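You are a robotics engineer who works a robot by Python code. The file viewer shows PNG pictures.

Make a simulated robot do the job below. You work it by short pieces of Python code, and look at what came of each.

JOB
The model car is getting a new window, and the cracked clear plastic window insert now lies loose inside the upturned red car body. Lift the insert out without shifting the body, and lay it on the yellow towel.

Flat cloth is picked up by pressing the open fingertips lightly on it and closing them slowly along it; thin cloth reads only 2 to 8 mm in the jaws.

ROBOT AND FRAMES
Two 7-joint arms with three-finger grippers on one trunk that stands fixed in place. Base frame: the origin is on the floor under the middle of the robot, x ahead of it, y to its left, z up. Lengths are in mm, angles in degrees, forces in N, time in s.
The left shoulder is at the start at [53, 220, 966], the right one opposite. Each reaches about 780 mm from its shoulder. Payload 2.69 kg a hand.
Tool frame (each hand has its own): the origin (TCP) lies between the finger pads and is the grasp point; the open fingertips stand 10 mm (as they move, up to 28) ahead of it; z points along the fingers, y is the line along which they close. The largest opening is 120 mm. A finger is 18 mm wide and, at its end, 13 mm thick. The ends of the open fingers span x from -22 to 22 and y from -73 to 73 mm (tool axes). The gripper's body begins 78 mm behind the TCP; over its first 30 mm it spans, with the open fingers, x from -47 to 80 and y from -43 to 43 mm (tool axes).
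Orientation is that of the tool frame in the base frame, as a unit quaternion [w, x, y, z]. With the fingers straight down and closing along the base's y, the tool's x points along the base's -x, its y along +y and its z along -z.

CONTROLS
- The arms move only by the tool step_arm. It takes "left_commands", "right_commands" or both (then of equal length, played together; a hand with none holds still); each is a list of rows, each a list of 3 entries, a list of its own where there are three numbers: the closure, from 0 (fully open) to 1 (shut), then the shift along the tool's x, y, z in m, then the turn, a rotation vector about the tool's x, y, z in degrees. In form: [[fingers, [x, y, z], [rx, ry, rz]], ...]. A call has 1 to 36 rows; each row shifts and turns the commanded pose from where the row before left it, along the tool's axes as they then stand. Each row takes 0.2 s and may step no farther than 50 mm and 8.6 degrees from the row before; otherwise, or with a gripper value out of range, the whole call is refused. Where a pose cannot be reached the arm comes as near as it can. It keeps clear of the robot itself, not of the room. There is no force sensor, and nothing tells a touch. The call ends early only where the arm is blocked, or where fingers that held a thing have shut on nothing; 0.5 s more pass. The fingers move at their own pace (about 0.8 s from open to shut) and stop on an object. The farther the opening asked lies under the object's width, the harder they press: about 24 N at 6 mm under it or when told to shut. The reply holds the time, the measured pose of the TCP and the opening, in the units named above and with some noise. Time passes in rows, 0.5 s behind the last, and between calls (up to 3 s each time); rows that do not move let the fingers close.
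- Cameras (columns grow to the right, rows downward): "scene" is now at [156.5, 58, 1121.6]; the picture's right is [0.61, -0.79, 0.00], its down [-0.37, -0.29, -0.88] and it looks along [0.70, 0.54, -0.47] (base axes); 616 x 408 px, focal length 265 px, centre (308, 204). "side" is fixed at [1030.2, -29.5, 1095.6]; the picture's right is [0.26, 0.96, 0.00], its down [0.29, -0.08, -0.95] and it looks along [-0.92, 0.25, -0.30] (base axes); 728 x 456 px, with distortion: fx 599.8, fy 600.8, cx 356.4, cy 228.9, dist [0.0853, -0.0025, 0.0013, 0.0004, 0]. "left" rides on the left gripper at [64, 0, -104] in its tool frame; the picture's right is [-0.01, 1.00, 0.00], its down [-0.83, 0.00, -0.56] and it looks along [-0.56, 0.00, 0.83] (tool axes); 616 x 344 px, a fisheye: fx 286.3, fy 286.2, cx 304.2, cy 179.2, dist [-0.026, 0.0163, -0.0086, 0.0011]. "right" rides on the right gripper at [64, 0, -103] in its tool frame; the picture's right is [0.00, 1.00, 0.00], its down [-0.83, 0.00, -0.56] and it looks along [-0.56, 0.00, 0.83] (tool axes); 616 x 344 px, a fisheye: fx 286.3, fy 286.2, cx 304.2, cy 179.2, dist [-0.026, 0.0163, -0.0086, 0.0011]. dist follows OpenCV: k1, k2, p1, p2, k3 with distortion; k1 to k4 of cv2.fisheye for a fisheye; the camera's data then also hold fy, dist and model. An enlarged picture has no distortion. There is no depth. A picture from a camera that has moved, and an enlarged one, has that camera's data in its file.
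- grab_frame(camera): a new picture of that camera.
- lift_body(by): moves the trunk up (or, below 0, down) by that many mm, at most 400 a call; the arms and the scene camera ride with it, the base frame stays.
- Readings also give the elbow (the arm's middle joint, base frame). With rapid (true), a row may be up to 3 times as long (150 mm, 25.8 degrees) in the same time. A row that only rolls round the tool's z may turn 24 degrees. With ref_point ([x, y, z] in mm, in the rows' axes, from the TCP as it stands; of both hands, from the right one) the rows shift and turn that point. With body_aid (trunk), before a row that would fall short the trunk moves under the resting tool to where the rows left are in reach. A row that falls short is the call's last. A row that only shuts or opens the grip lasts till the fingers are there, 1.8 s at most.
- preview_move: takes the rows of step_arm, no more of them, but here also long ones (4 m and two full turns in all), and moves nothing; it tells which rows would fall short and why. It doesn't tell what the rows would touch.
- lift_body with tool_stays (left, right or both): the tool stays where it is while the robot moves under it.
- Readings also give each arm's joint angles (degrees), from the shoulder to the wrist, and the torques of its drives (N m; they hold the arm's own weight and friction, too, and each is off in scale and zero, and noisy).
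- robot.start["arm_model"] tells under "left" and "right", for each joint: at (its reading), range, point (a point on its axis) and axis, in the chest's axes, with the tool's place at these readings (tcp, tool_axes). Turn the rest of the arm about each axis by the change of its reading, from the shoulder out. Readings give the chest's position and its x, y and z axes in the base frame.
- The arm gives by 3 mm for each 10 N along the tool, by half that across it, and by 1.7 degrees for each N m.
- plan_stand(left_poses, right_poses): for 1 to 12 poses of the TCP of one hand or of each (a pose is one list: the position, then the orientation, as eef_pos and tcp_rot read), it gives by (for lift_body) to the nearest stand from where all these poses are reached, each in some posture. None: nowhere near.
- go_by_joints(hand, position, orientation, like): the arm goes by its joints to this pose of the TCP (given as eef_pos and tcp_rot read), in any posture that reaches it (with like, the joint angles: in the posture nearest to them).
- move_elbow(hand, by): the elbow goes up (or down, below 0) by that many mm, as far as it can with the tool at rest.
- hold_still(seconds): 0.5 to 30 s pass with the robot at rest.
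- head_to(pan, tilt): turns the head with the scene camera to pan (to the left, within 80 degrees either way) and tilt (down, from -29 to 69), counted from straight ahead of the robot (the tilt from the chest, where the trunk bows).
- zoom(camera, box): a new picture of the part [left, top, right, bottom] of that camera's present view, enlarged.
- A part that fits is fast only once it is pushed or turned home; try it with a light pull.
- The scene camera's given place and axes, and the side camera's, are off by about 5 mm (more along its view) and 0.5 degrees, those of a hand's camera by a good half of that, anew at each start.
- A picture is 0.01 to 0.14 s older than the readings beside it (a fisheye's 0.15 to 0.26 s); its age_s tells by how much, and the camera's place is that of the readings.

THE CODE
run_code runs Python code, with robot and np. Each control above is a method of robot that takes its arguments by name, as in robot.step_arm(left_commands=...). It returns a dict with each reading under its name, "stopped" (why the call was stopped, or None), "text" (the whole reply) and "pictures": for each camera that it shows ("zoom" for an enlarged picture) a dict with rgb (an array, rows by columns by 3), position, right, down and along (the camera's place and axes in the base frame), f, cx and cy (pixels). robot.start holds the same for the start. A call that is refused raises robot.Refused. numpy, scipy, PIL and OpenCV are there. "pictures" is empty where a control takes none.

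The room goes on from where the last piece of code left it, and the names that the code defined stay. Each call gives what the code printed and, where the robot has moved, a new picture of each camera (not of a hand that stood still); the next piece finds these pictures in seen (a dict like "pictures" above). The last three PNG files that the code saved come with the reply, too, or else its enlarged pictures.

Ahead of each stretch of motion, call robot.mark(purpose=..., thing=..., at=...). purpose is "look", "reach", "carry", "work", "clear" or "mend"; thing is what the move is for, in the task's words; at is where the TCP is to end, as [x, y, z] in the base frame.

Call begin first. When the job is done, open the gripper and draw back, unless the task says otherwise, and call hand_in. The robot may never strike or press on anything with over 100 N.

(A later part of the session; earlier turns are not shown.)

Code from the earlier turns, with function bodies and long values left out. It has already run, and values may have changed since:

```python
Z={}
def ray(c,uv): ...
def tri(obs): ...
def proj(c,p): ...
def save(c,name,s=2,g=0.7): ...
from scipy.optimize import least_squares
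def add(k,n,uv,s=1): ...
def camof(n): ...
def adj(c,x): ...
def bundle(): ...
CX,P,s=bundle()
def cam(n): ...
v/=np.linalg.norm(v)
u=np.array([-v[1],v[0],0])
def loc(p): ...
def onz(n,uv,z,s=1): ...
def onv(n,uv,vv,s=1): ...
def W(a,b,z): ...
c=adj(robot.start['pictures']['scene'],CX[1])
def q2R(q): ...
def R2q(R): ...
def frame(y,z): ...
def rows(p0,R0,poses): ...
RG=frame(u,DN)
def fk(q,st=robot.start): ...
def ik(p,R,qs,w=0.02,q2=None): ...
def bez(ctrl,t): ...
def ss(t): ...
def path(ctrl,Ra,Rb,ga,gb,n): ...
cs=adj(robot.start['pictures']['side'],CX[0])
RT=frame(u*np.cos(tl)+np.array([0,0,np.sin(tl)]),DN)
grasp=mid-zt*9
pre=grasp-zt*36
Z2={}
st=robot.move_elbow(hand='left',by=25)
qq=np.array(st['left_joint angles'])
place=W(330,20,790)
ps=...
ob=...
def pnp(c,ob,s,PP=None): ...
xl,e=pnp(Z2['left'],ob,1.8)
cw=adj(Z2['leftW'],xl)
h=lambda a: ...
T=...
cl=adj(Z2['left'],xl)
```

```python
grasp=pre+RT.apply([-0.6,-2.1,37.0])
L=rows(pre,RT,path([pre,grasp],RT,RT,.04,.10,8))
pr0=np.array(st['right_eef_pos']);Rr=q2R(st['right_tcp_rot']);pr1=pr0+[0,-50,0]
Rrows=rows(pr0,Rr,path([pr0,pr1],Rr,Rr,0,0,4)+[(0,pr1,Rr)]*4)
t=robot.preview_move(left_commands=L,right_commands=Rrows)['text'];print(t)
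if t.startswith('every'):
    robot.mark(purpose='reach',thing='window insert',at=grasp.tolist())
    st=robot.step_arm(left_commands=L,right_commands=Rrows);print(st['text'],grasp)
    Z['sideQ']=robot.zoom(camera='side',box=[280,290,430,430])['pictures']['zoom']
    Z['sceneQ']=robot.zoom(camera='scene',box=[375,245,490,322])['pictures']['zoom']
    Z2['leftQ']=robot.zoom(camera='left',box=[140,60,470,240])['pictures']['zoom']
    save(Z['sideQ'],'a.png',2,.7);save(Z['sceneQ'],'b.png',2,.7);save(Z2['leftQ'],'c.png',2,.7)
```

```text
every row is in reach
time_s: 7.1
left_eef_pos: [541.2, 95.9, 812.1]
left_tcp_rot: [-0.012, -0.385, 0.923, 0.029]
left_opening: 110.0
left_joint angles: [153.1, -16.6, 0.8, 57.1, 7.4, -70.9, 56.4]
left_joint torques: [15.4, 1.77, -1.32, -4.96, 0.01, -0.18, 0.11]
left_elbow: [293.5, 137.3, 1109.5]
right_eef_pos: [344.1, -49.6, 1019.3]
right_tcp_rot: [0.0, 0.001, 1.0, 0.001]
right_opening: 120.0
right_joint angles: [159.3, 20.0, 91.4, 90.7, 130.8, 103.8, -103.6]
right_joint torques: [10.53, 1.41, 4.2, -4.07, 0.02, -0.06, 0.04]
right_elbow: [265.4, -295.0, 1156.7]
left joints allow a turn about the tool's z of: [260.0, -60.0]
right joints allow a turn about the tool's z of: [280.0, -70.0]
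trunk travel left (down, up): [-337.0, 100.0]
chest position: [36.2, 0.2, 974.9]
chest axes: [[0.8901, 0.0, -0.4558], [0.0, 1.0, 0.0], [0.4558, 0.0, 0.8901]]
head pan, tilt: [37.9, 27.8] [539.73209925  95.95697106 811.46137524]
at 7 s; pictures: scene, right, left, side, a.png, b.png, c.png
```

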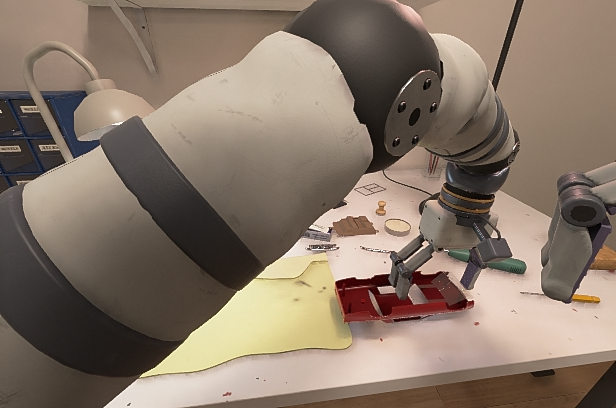

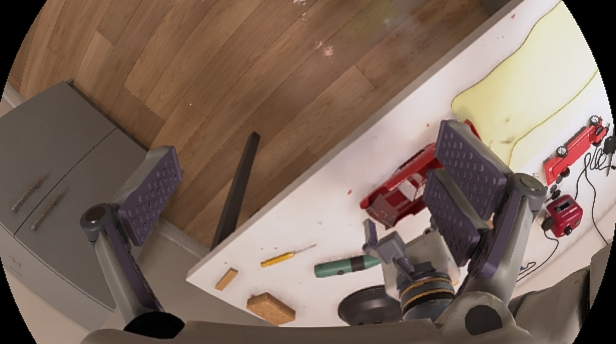

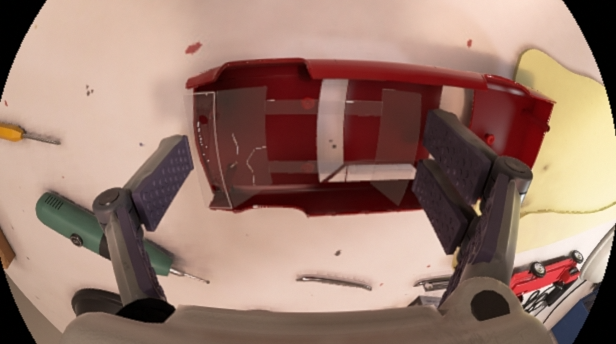

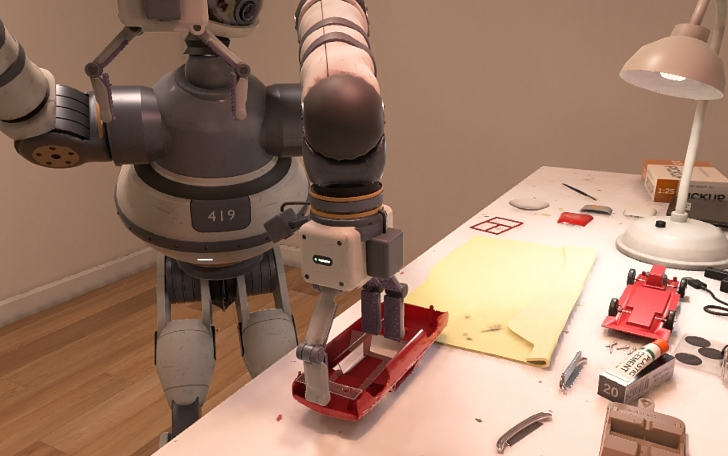

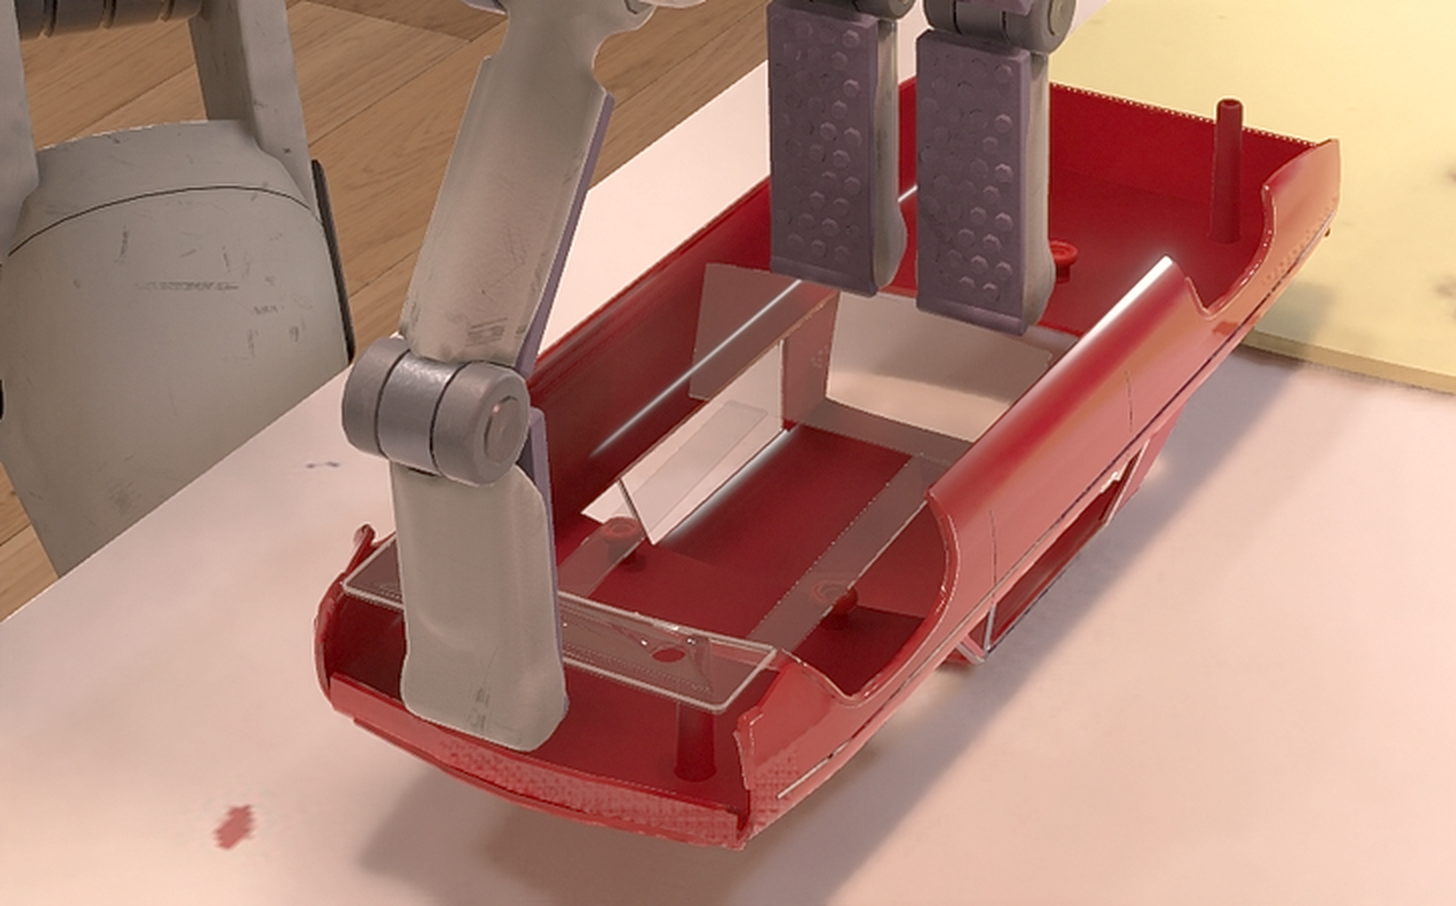

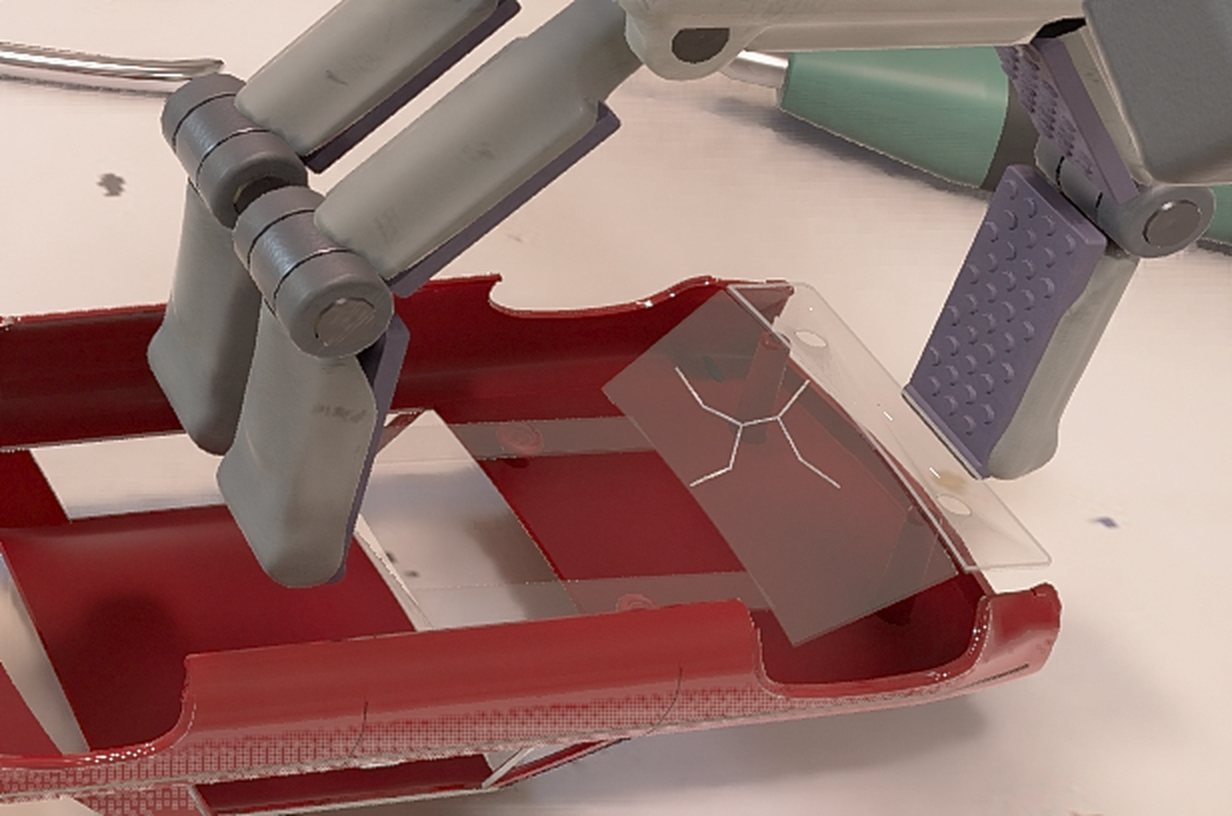

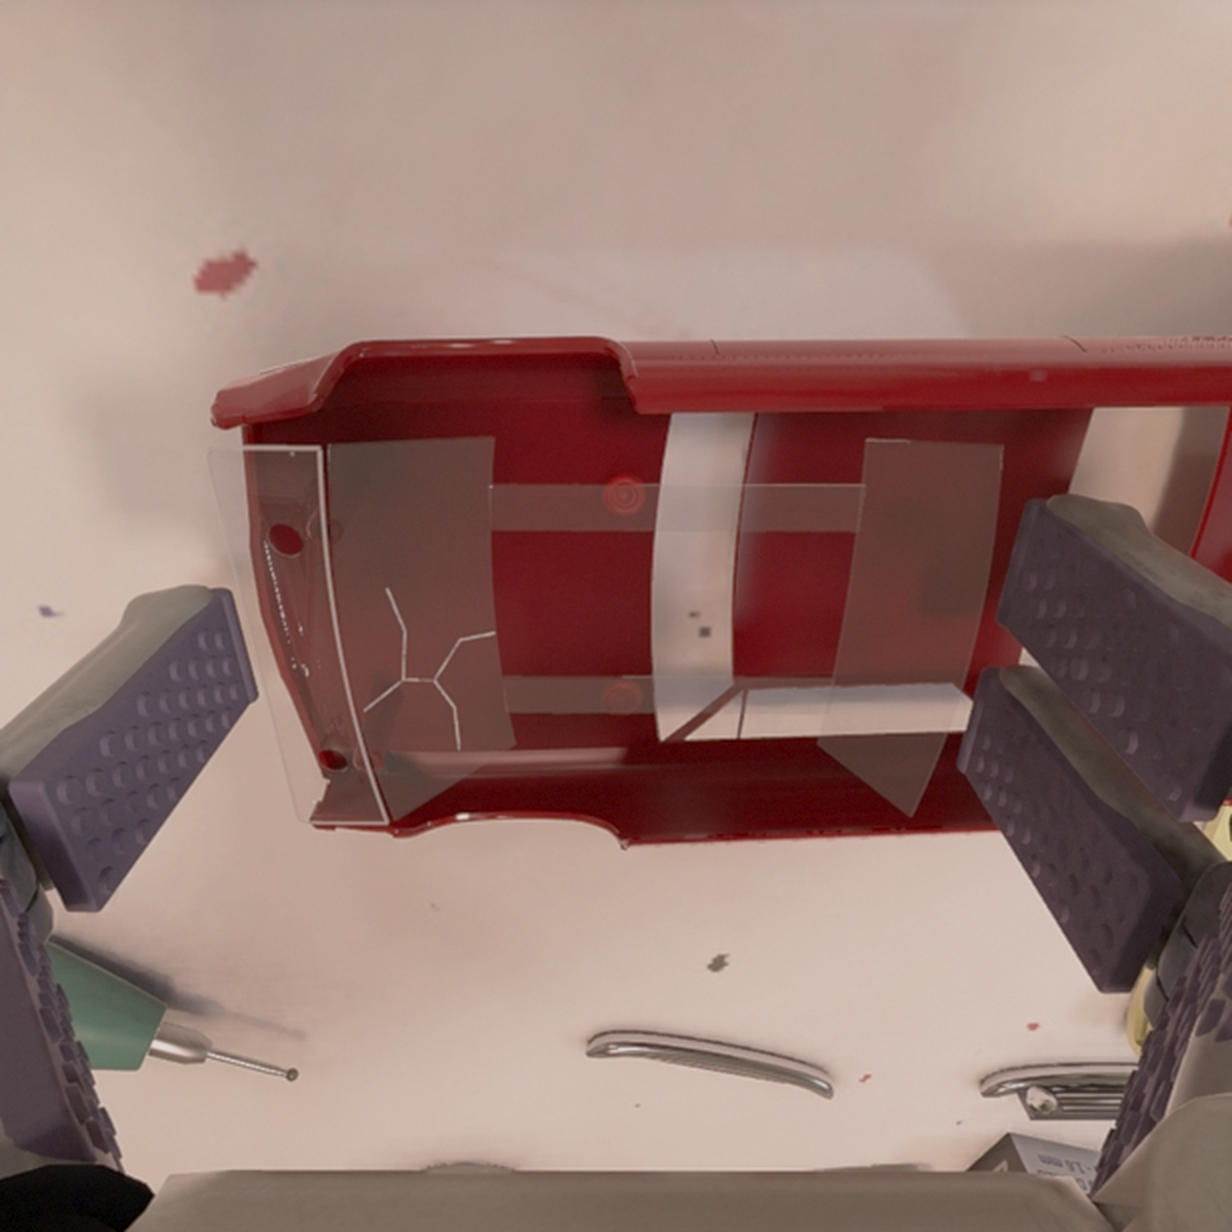

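```python
ob2={'A':(207,448),'B':(300,825),'C':(321,447),'D':(388,824),'hn':(286,539),'hf':(333,759),'E':(495,437),'F':(515,744),'pn':(624,495),'pf':(622,697),'G':(1002,446),'H':(913,817),'sn':(858,531),'c1':(434,680),'c2':(403,680),'spot':(225,273),'spot2':(718,964)}
xl2,e=pnp(Z2['leftQ'],ob2,2);print(xl2.round(2),e)
cw=adj(Z2['leftQ'],xl2)
print(Z['sceneQ']['position'],proj(cam('sceneQ'),P['c1'])*2,proj(cam('sceneQ'),P['pf'])*2)
T={'s_near':[(cw,h((231,592))),(cam('sceneQ'),h((976,476)))],'s_far':[(cw,h((259,696))),(cam('sceneQ'),h((902,396))),(cam('sideQ'),h((568,708)))],
'd1':[(cw,h((1028,502))),(cam('sideQ'),h((772,272))),(cam('sceneQ'),h((344,576)))],'d2':[(cw,h((997,619))),(cam('sideQ'),h((874,293)))],'d3':[(cw,h((982,671))),(cam('sideQ'),h((916,306)))],'d4':[(cw,h((957,767))),(cam('sideQ'),h((1023,331)))]}
for k,o_ in T.items():
    p,r=tri(o_);print(k,loc(p).round(1),r,RT.inv().apply(p-grasp).round(1))
print(RT.inv().apply(W(0,0,801)-grasp),RT.inv().apply(W(103.5,0,806.1)-grasp))
```

```text
[-0.04 -0.13  1.79  0.8   0.36  0.  ] 0.7797266016415887
[ 156.2   58.  1122.3] [741.05091697 424.41476364] [520.87726757 436.46290705]
s_near [ -3.1  -9.4 797.2] [0.3, 0.3] [ 10.  -53.1  11.1]
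s_far [ -3.2   8.6 796.4] [0.1, 0.3, 0.1] [ -8.  -53.3  12. ]
d1 [106.7 -21.8 803.9] [0.3, 0.3, 0.3] [22.4 57.  11. ]
d2 [107.6  -4.  803.6] [0.5, 0.5] [ 4.6 57.8 11.3]
d3 [106.9   4.1 804.1] [0.1, 0.1] [-3.5 57.1 10.8]
d4 [107.3  22.2 804. ] [0.4, 0.4] [-21.6  57.5  10.9]
[  0.6        -49.76301966   7.5233534 ] [ 0.6        53.85726504  8.57053994]
at 7 s; pictures: none, as the robot has not moved
```

```python
G=0.175
robot.mark(purpose='reach',thing='window insert',at=grasp.tolist())
st=robot.step_arm(left_commands=[[G,[0,0,0],[0,0,0]]]);print(st['text'])
Z['sideR']=robot.zoom(camera='side',box=[280,290,430,430])['pictures']['zoom']
Z['sceneR']=robot.zoom(camera='scene',box=[375,245,490,322])['pictures']['zoom']
Z2['leftR']=robot.zoom(camera='left',box=[140,60,470,240])['pictures']['zoom']
save(Z['sideR'],'a.png',2,.7);save(Z['sceneR'],'b.png',2,.7);save(Z2['leftR'],'c.png',2,.7)
```

```text
time_s: 8.0
left_eef_pos: [541.4, 95.5, 812.1]
left_tcp_rot: [-0.01, -0.384, 0.923, 0.025]
left_opening: 102.9
left_joint angles: [153.5, -16.4, 1.0, 57.8, 7.6, -70.2, 56.2]
left_joint torques: [15.97, 2.38, -1.0, -5.04, -0.07, -0.16, 0.06]
left_elbow: [294.0, 136.3, 1110.8]
right_eef_pos: [344.1, -49.6, 1019.3]
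right_tcp_rot: [0.0, 0.0, 1.0, 0.0]
right_opening: 120.0
right_joint angles: [159.3, 20.0, 91.4, 90.7, 130.8, 103.8, -103.6]
right_joint torques: [10.17, 1.67, 4.09, -3.93, 0.04, -0.13, 0.06]
right_elbow: [265.4, -295.0, 1156.7]
left joints allow a turn about the tool's z of: [260.0, -60.0]
trunk travel left (down, up): [-337.0, 100.0]
chest position: [36.2, 0.2, 974.9]
chest axes: [[0.8901, 0.0, -0.4558], [0.0, 1.0, 0.0], [0.4558, 0.0, 0.8901]]
head pan, tilt: [37.9, 27.8]
at 8 s; pictures: scene, left, side, a.png, b.png, c.png
```

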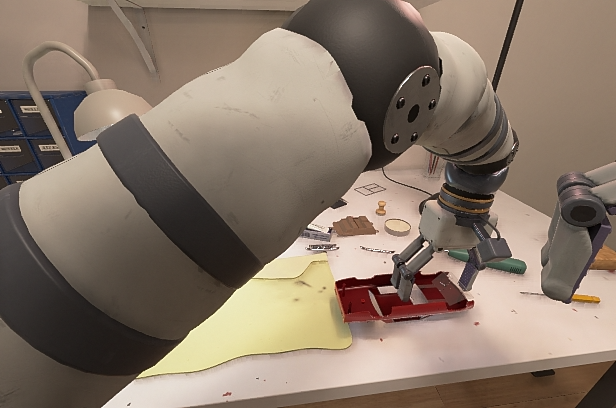

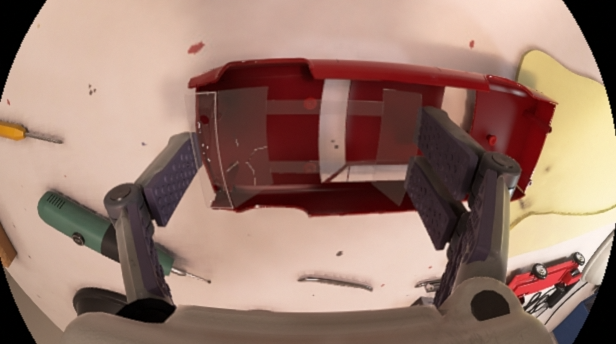

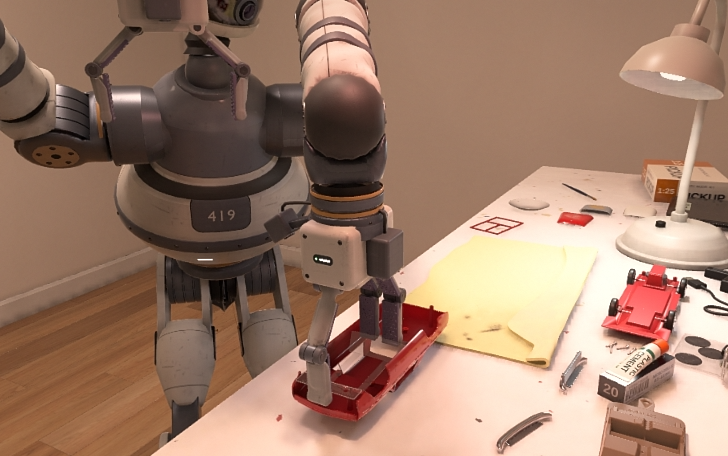

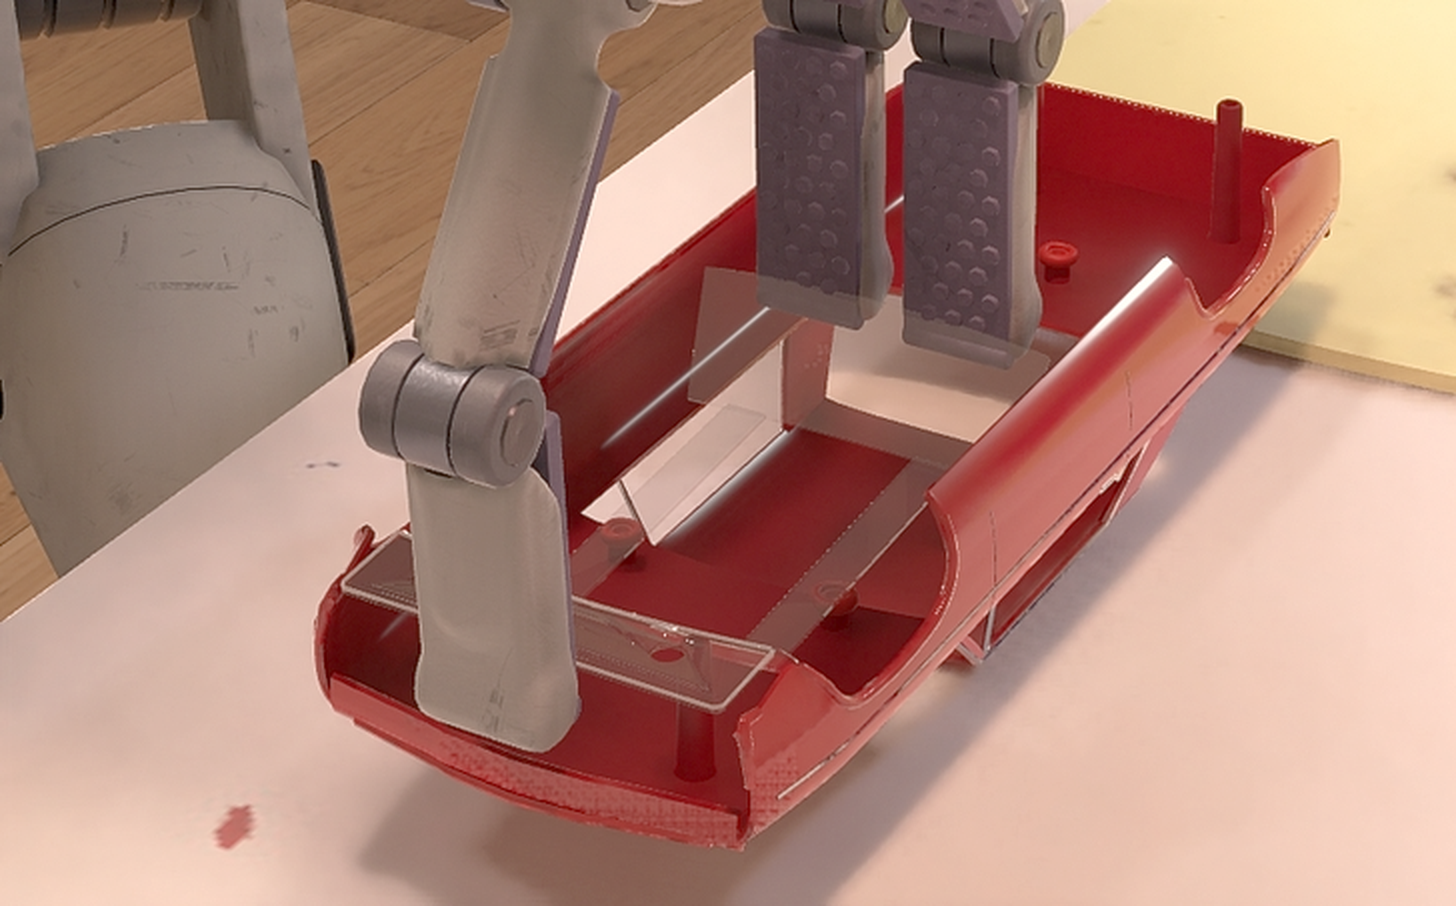

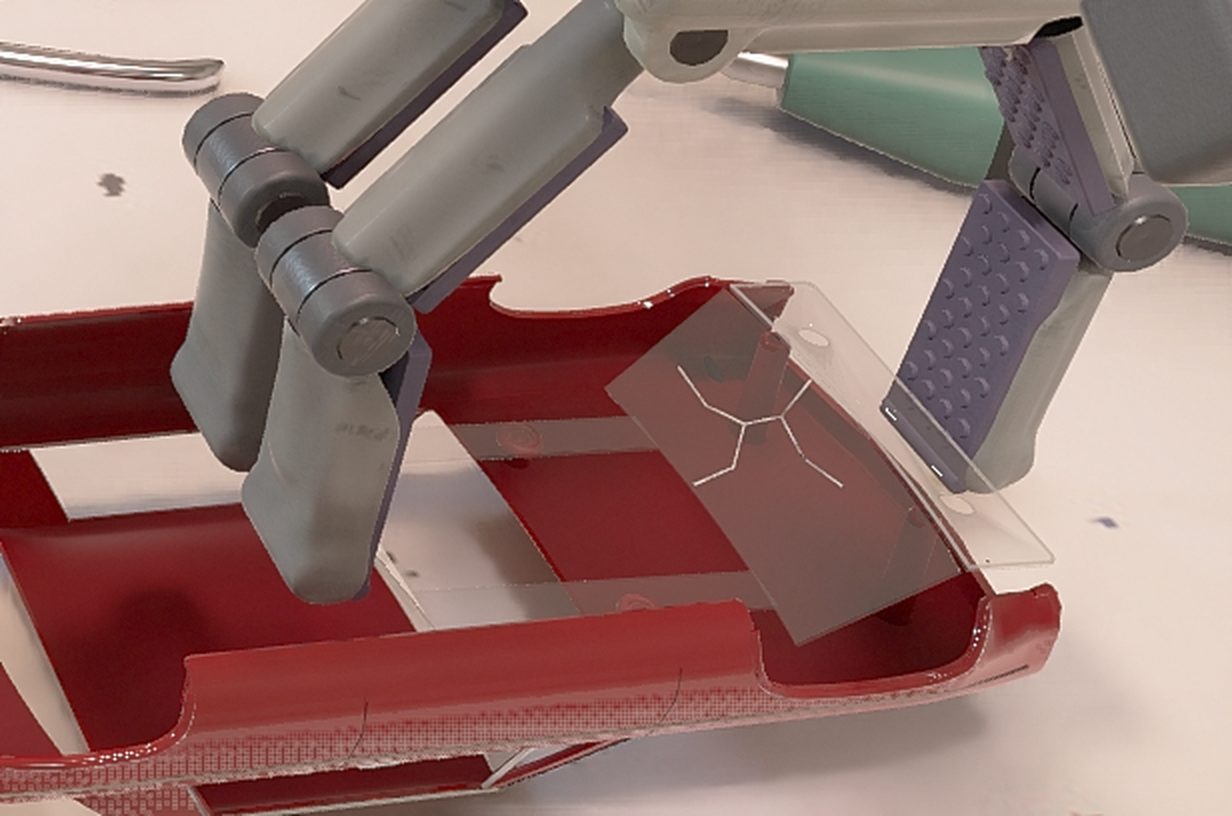

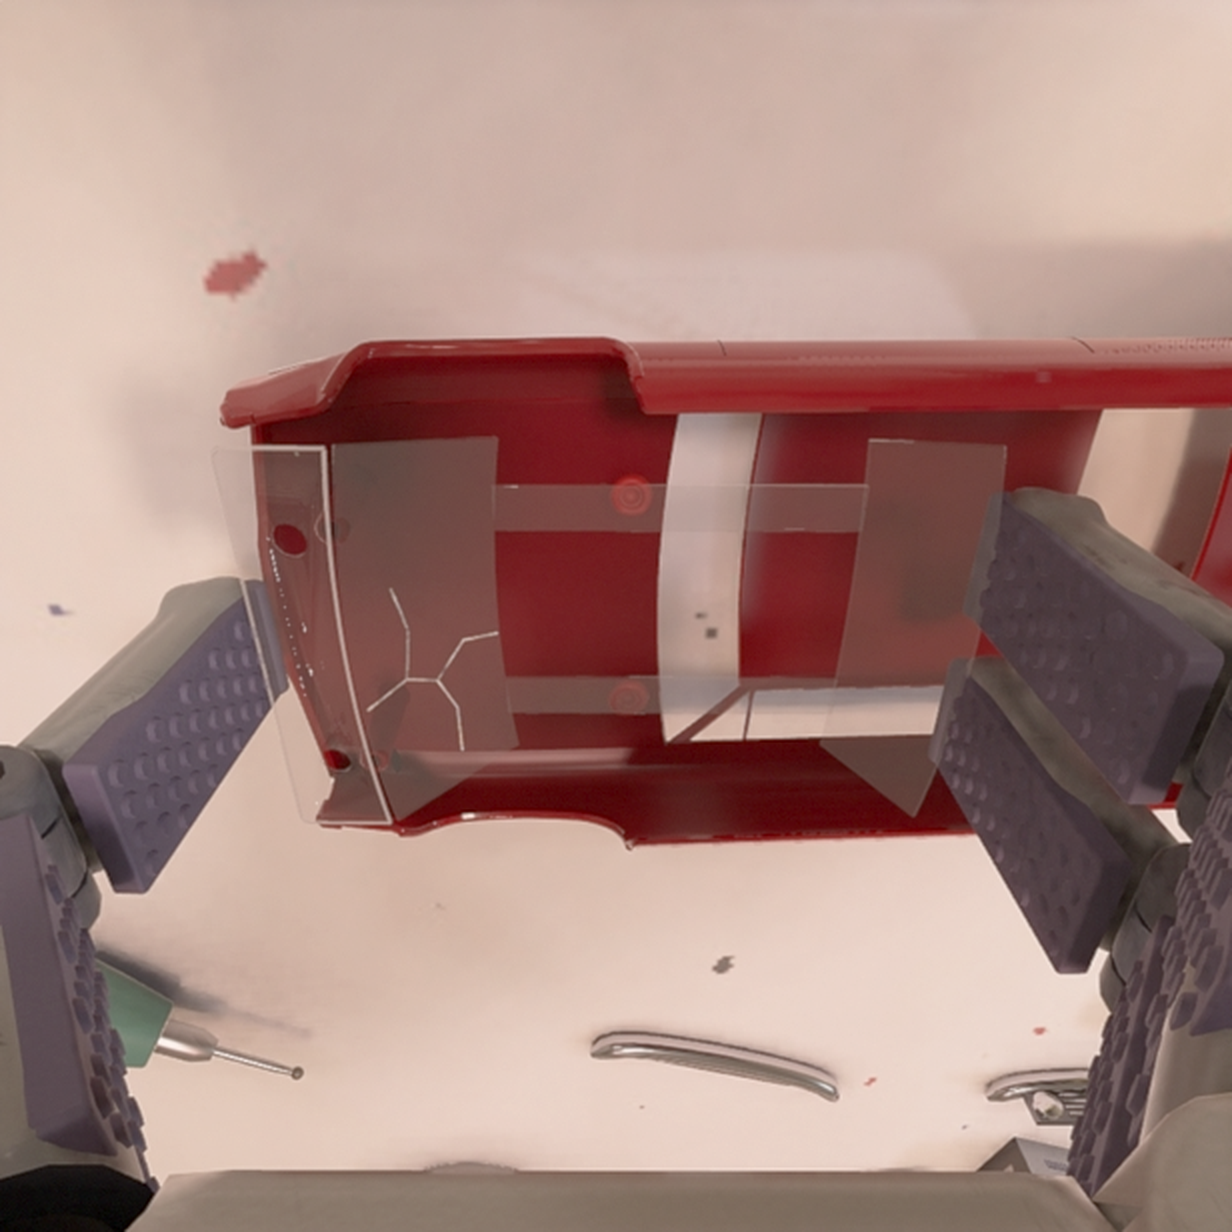

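```python
up=grasp+[0,0,48]
L=rows(grasp,RT,path([grasp,up],RT,RT,G,G,8))
t=robot.preview_move(left_commands=L)['text'];print(t)
if t.startswith('every'):
    robot.mark(purpose='carry',thing='window insert',at=up.tolist())
    st=robot.step_arm(left_commands=L);print(st['text'])
    Z['sideS']=robot.zoom(camera='side',box=[280,290,430,430])['pictures']['zoom']
    Z['sceneS']=robot.zoom(camera='scene',box=[380,235,505,320])['pictures']['zoom']
    Z2['leftS']=robot.zoom(camera='left',box=[140,60,470,240])['pictures']['zoom']
    save(Z['sideS'],'a.png',2,.7);save(Z['sceneS'],'b.png',2,.7);save(Z2['leftS'],'c.png',2,.7)
```

```text
every row is in reach
time_s: 10.1
left_eef_pos: [540.9, 95.6, 860.1]
left_tcp_rot: [-0.01, -0.384, 0.923, 0.024]
left_opening: 102.9
left_joint angles: [156.6, -12.6, 7.6, 53.5, 0.4, -77.5, 59.7]
left_joint torques: [15.79, 2.63, -0.45, -5.43, -0.08, -0.18, 0.06]
left_elbow: [288.9, 153.3, 1122.8]
right_eef_pos: [344.1, -49.6, 1019.3]
right_tcp_rot: [0.0, 0.0, 1.0, 0.0]
right_opening: 120.0
right_joint angles: [159.4, 20.0, 91.4, 90.6, 130.8, 103.9, -103.6]
right_joint torques: [10.63, 1.49, 4.1, -4.16, 0.07, -0.1, -0.03]
right_elbow: [265.4, -295.0, 1156.7]
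left joints allow a turn about the tool's z of: [250.0, -120.0]
trunk travel left (down, up): [-337.0, 100.0]
chest position: [36.4, 0.2, 974.4]
chest axes: [[0.8896, 0.0, -0.4567], [0.0, 1.0, 0.0], [0.4567, 0.0, 0.8896]]
head pan, tilt: [37.9, 27.8]
at 10 s; pictures: scene, left, side, a.png, b.png, c.png
```

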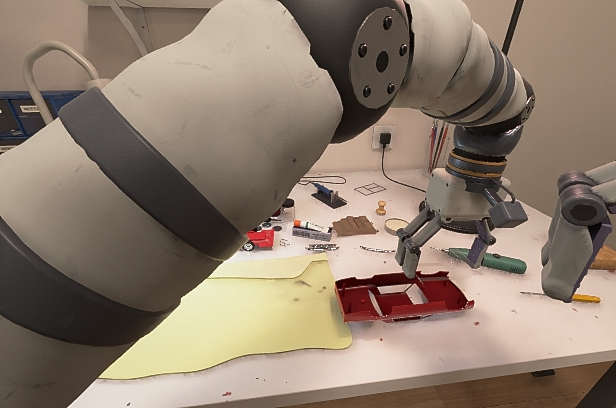

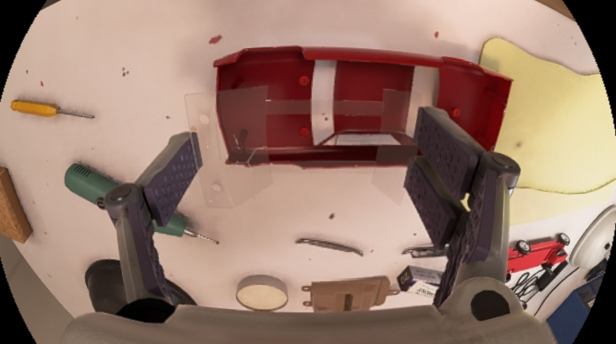

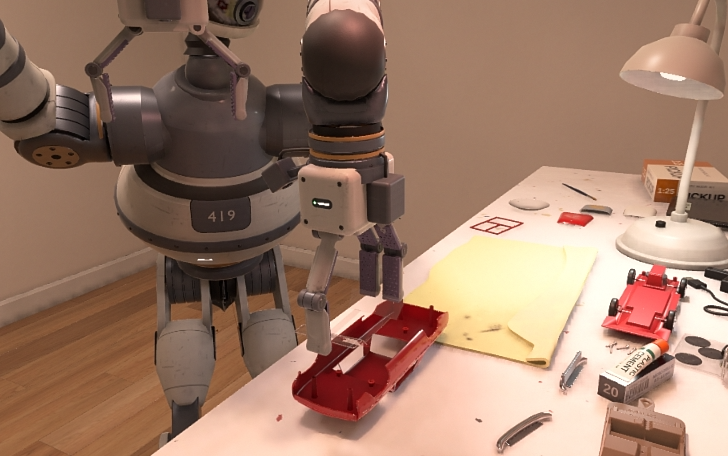

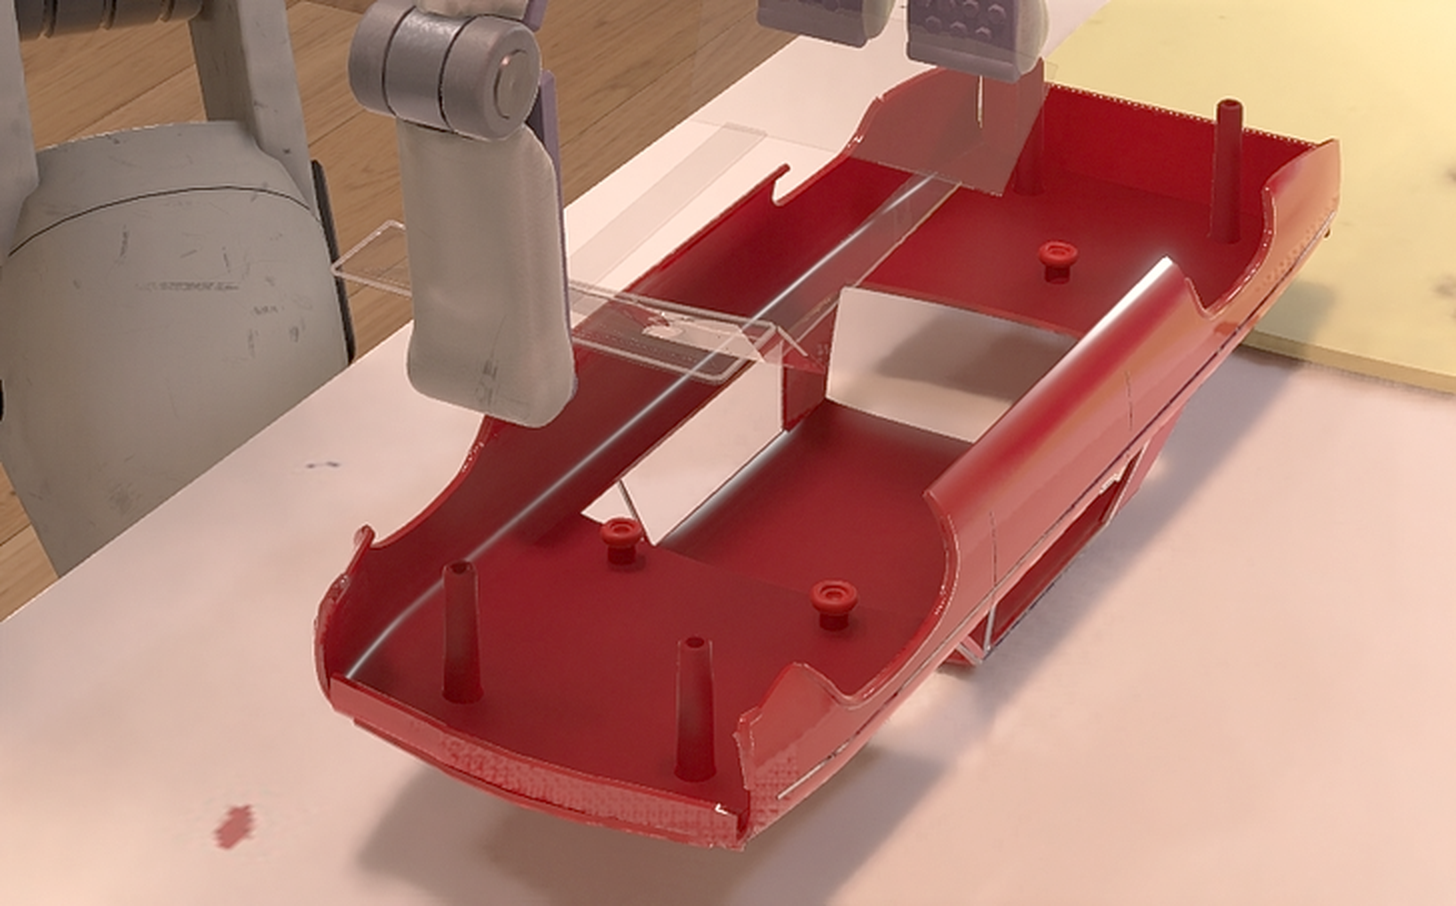

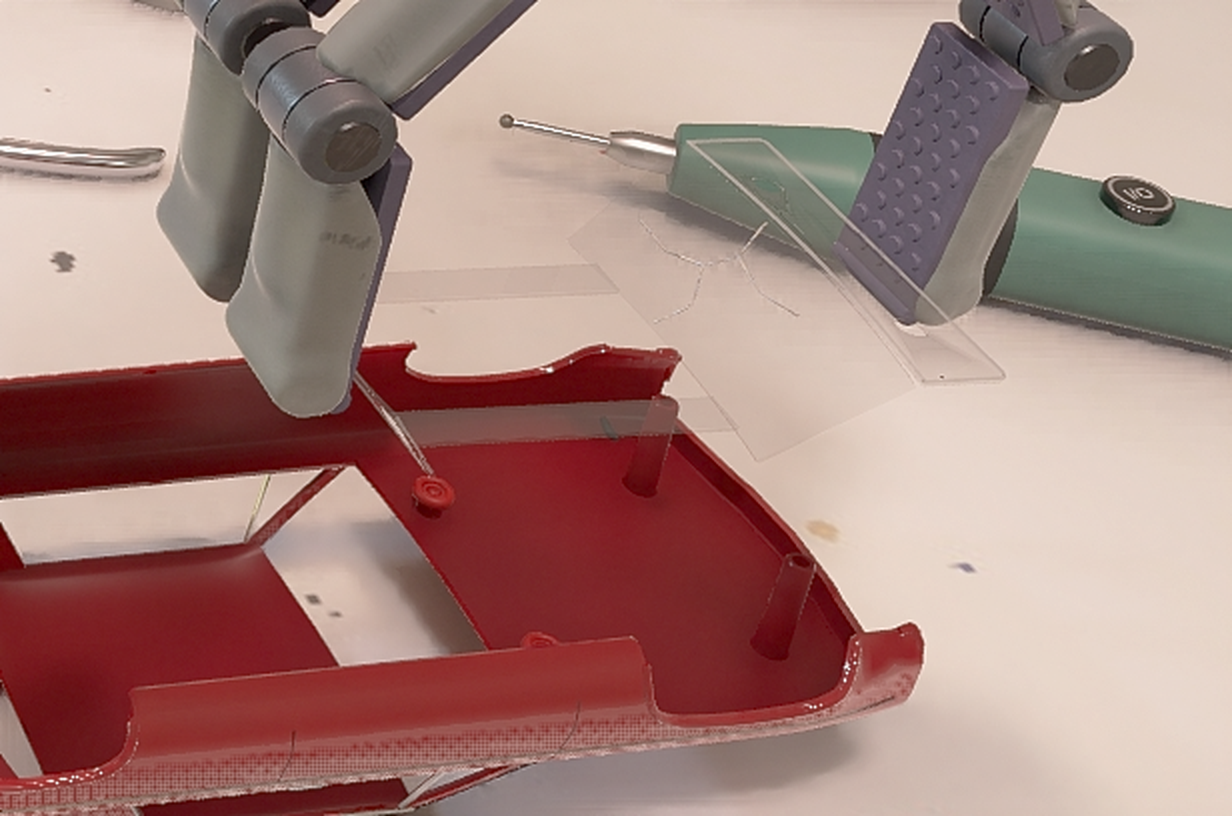

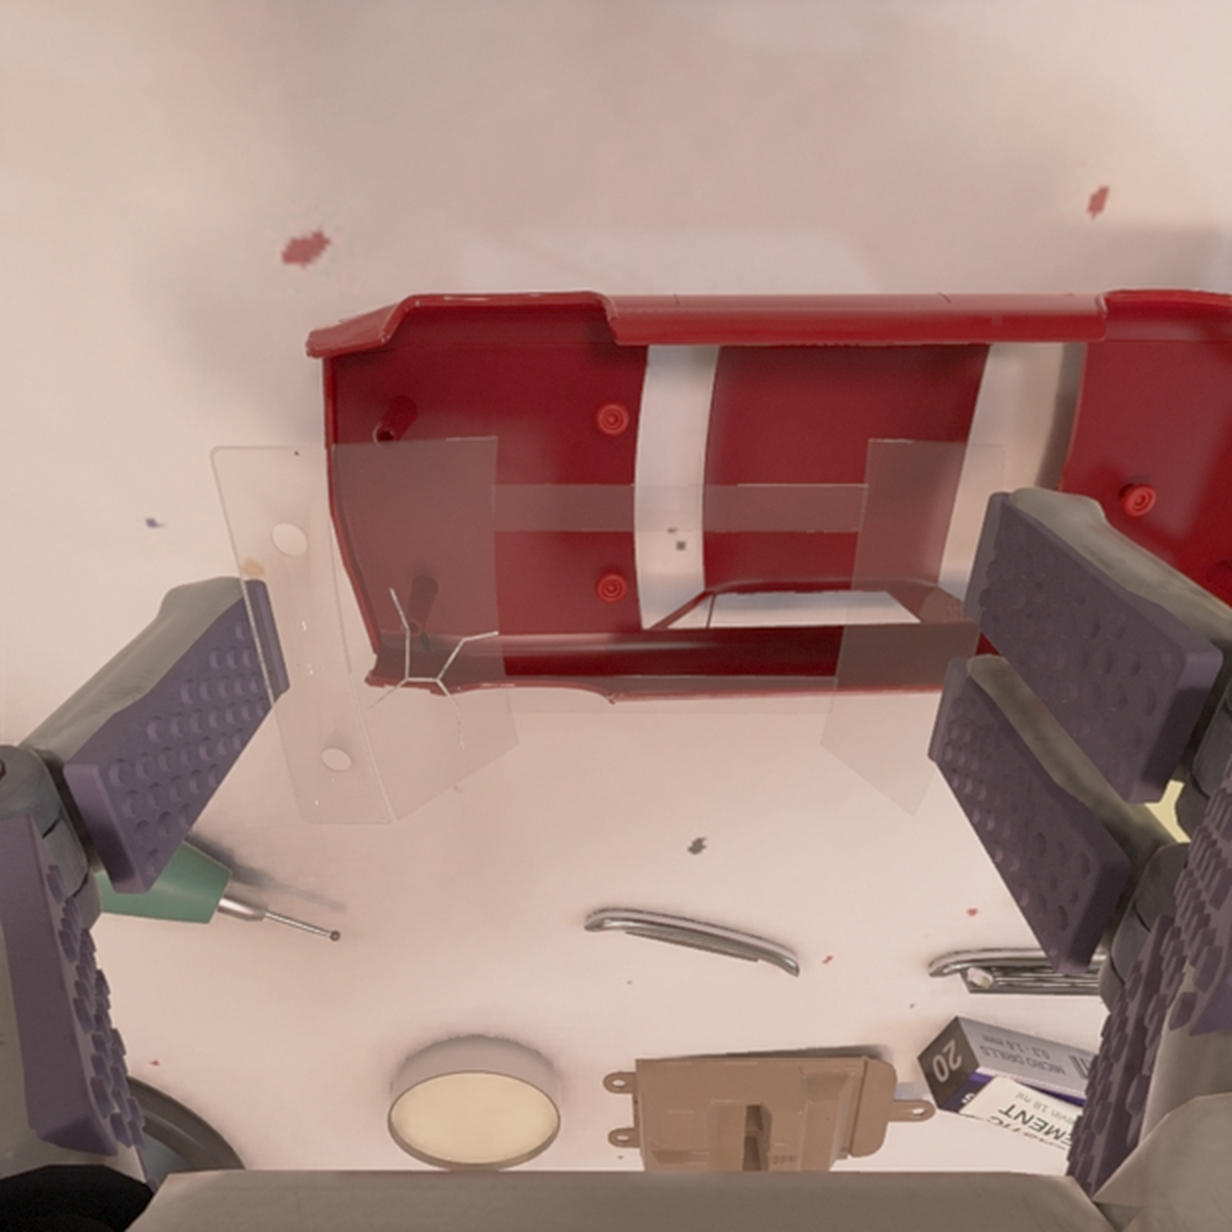

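```python
print([RT.inv().apply(p-grasp).round(1) for p in [P['E'],P['F'],W(89,-27,788.6),W(89,27,788.6),P['sn'],P['sf']]])
sh,r=tri([(cs,(678,80)),(c,(114,125))]);print('shade',sh,r,'radius',58/600*(sh-cs['position'])@cs['along'])
place=W(335,18,789.4);hov=place+[0,0,5]
ps=path([up,up+u*150+v*8+[0,0,20],hov+[0,0,75],hov],RT,RG,G,G,18)
for g,p,R in ps: print(loc(p).round(0),end=' ')
L=rows(up,RT,ps)
print(robot.preview_move(left_commands=rows(up,RT,ps+[(G,place,RG)]+path([place,place+[0,0,100]],RG,RG,0,0,6)))['text'])
```

```text
[array([ 27.9, -15.7,  24.9]), array([-25.9, -15.8,  25.5]), array([27.6, 38.3, 25.2]), array([-26.4,  38.3,  25.2]), array([13.7, 38.7, 24. ]), array([-12.2,  38.9,  24.5])]
shade [ 323.76564865  619.96524166 1035.85471159] [3.1, 3.1] radius 80.23225860287363
[ 53.   1. 860.] [ 65.   1. 861.] [ 82.   2. 863.] [105.   4. 866.] [132.   5. 867.] [161.   7. 868.] [191.   9. 868.] [221.  11. 866.] [248.  12. 863.] [273.  14. 857.] [294.  15. 849.] [310.  16. 840.] [321.  17. 830.] [329.  18. 820.] [333.  18. 810.] [335.  18. 802.] [335.  18. 796.] [335.  18. 794.] every row is in reach
at 10 s; pictures: scene, side
```

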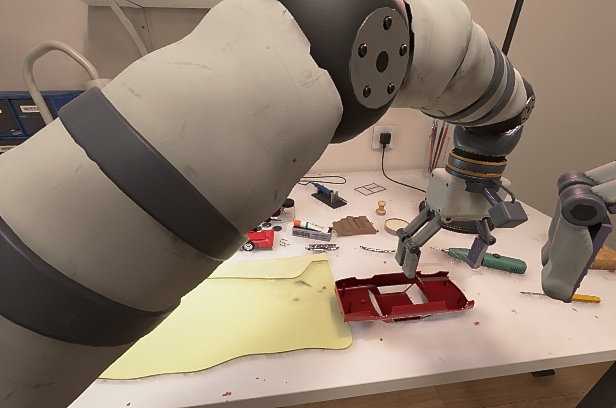

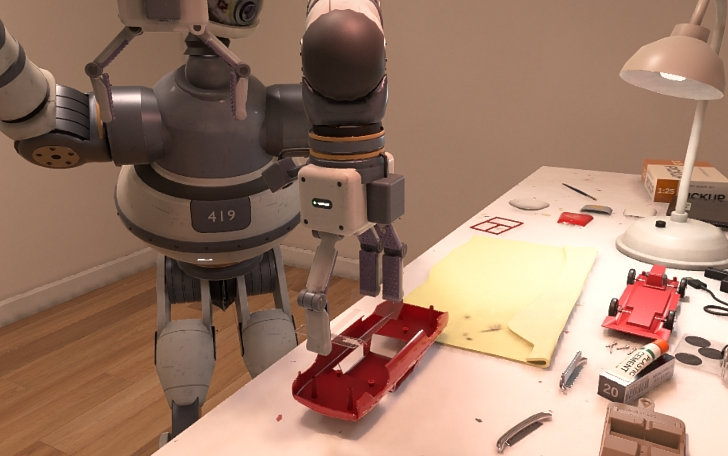

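```python
robot.mark(purpose='carry',thing='window insert',at=place.tolist())
st=robot.step_arm(left_commands=L);print(st['text'],hov)
Z['sideU']=robot.zoom(camera='side',box=[425,245,555,345])['pictures']['zoom']
Z2['leftU']=robot.zoom(camera='left',box=[140,60,470,240])['pictures']['zoom']
Z['sceneU']=robot.zoom(camera='scene',box=[170,240,330,350])['pictures']['zoom']
save(Z['sideU'],'a.png',2,1.6);save(Z['sceneU'],'b.png',2,1);save(Z2['leftU'],'c.png',2,1)
```

```text
time_s: 14.1
left_eef_pos: [351.4, 309.9, 794.5]
left_tcp_rot: [0.003, -0.385, 0.923, 0.0]
left_opening: 102.9
left_joint angles: [153.8, 72.7, 59.2, 124.0, -79.3, -87.9, 93.6]
left_joint torques: [8.25, -4.97, 5.93, -0.24, -0.05, 0.02, 0.09]
left_elbow: [148.2, 491.3, 1017.8]
right_eef_pos: [344.1, -49.6, 1019.3]
right_tcp_rot: [0.0, 0.0, 1.0, 0.0]
right_opening: 120.0
right_joint angles: [159.5, 20.0, 91.5, 90.6, 130.8, 104.0, -103.6]
right_joint torques: [10.62, 1.07, 4.1, -3.92, 0.05, -0.05, 0.02]
right_elbow: [265.4, -295.0, 1156.7]
left joints allow a turn about the tool's z of: [260.0, -80.0]
trunk travel left (down, up): [-337.0, 100.0]
chest position: [36.5, -0.8, 974.0]
chest axes: [[0.8893, 0.0, -0.4574], [0.0, 1.0, 0.0], [0.4574, 0.0, 0.8893]]
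head pan, tilt: [37.9, 27.8] [349.6145865  310.02008219 794.4       ]
at 14 s; pictures: scene, left, side, a.png, b.png, c.png
```

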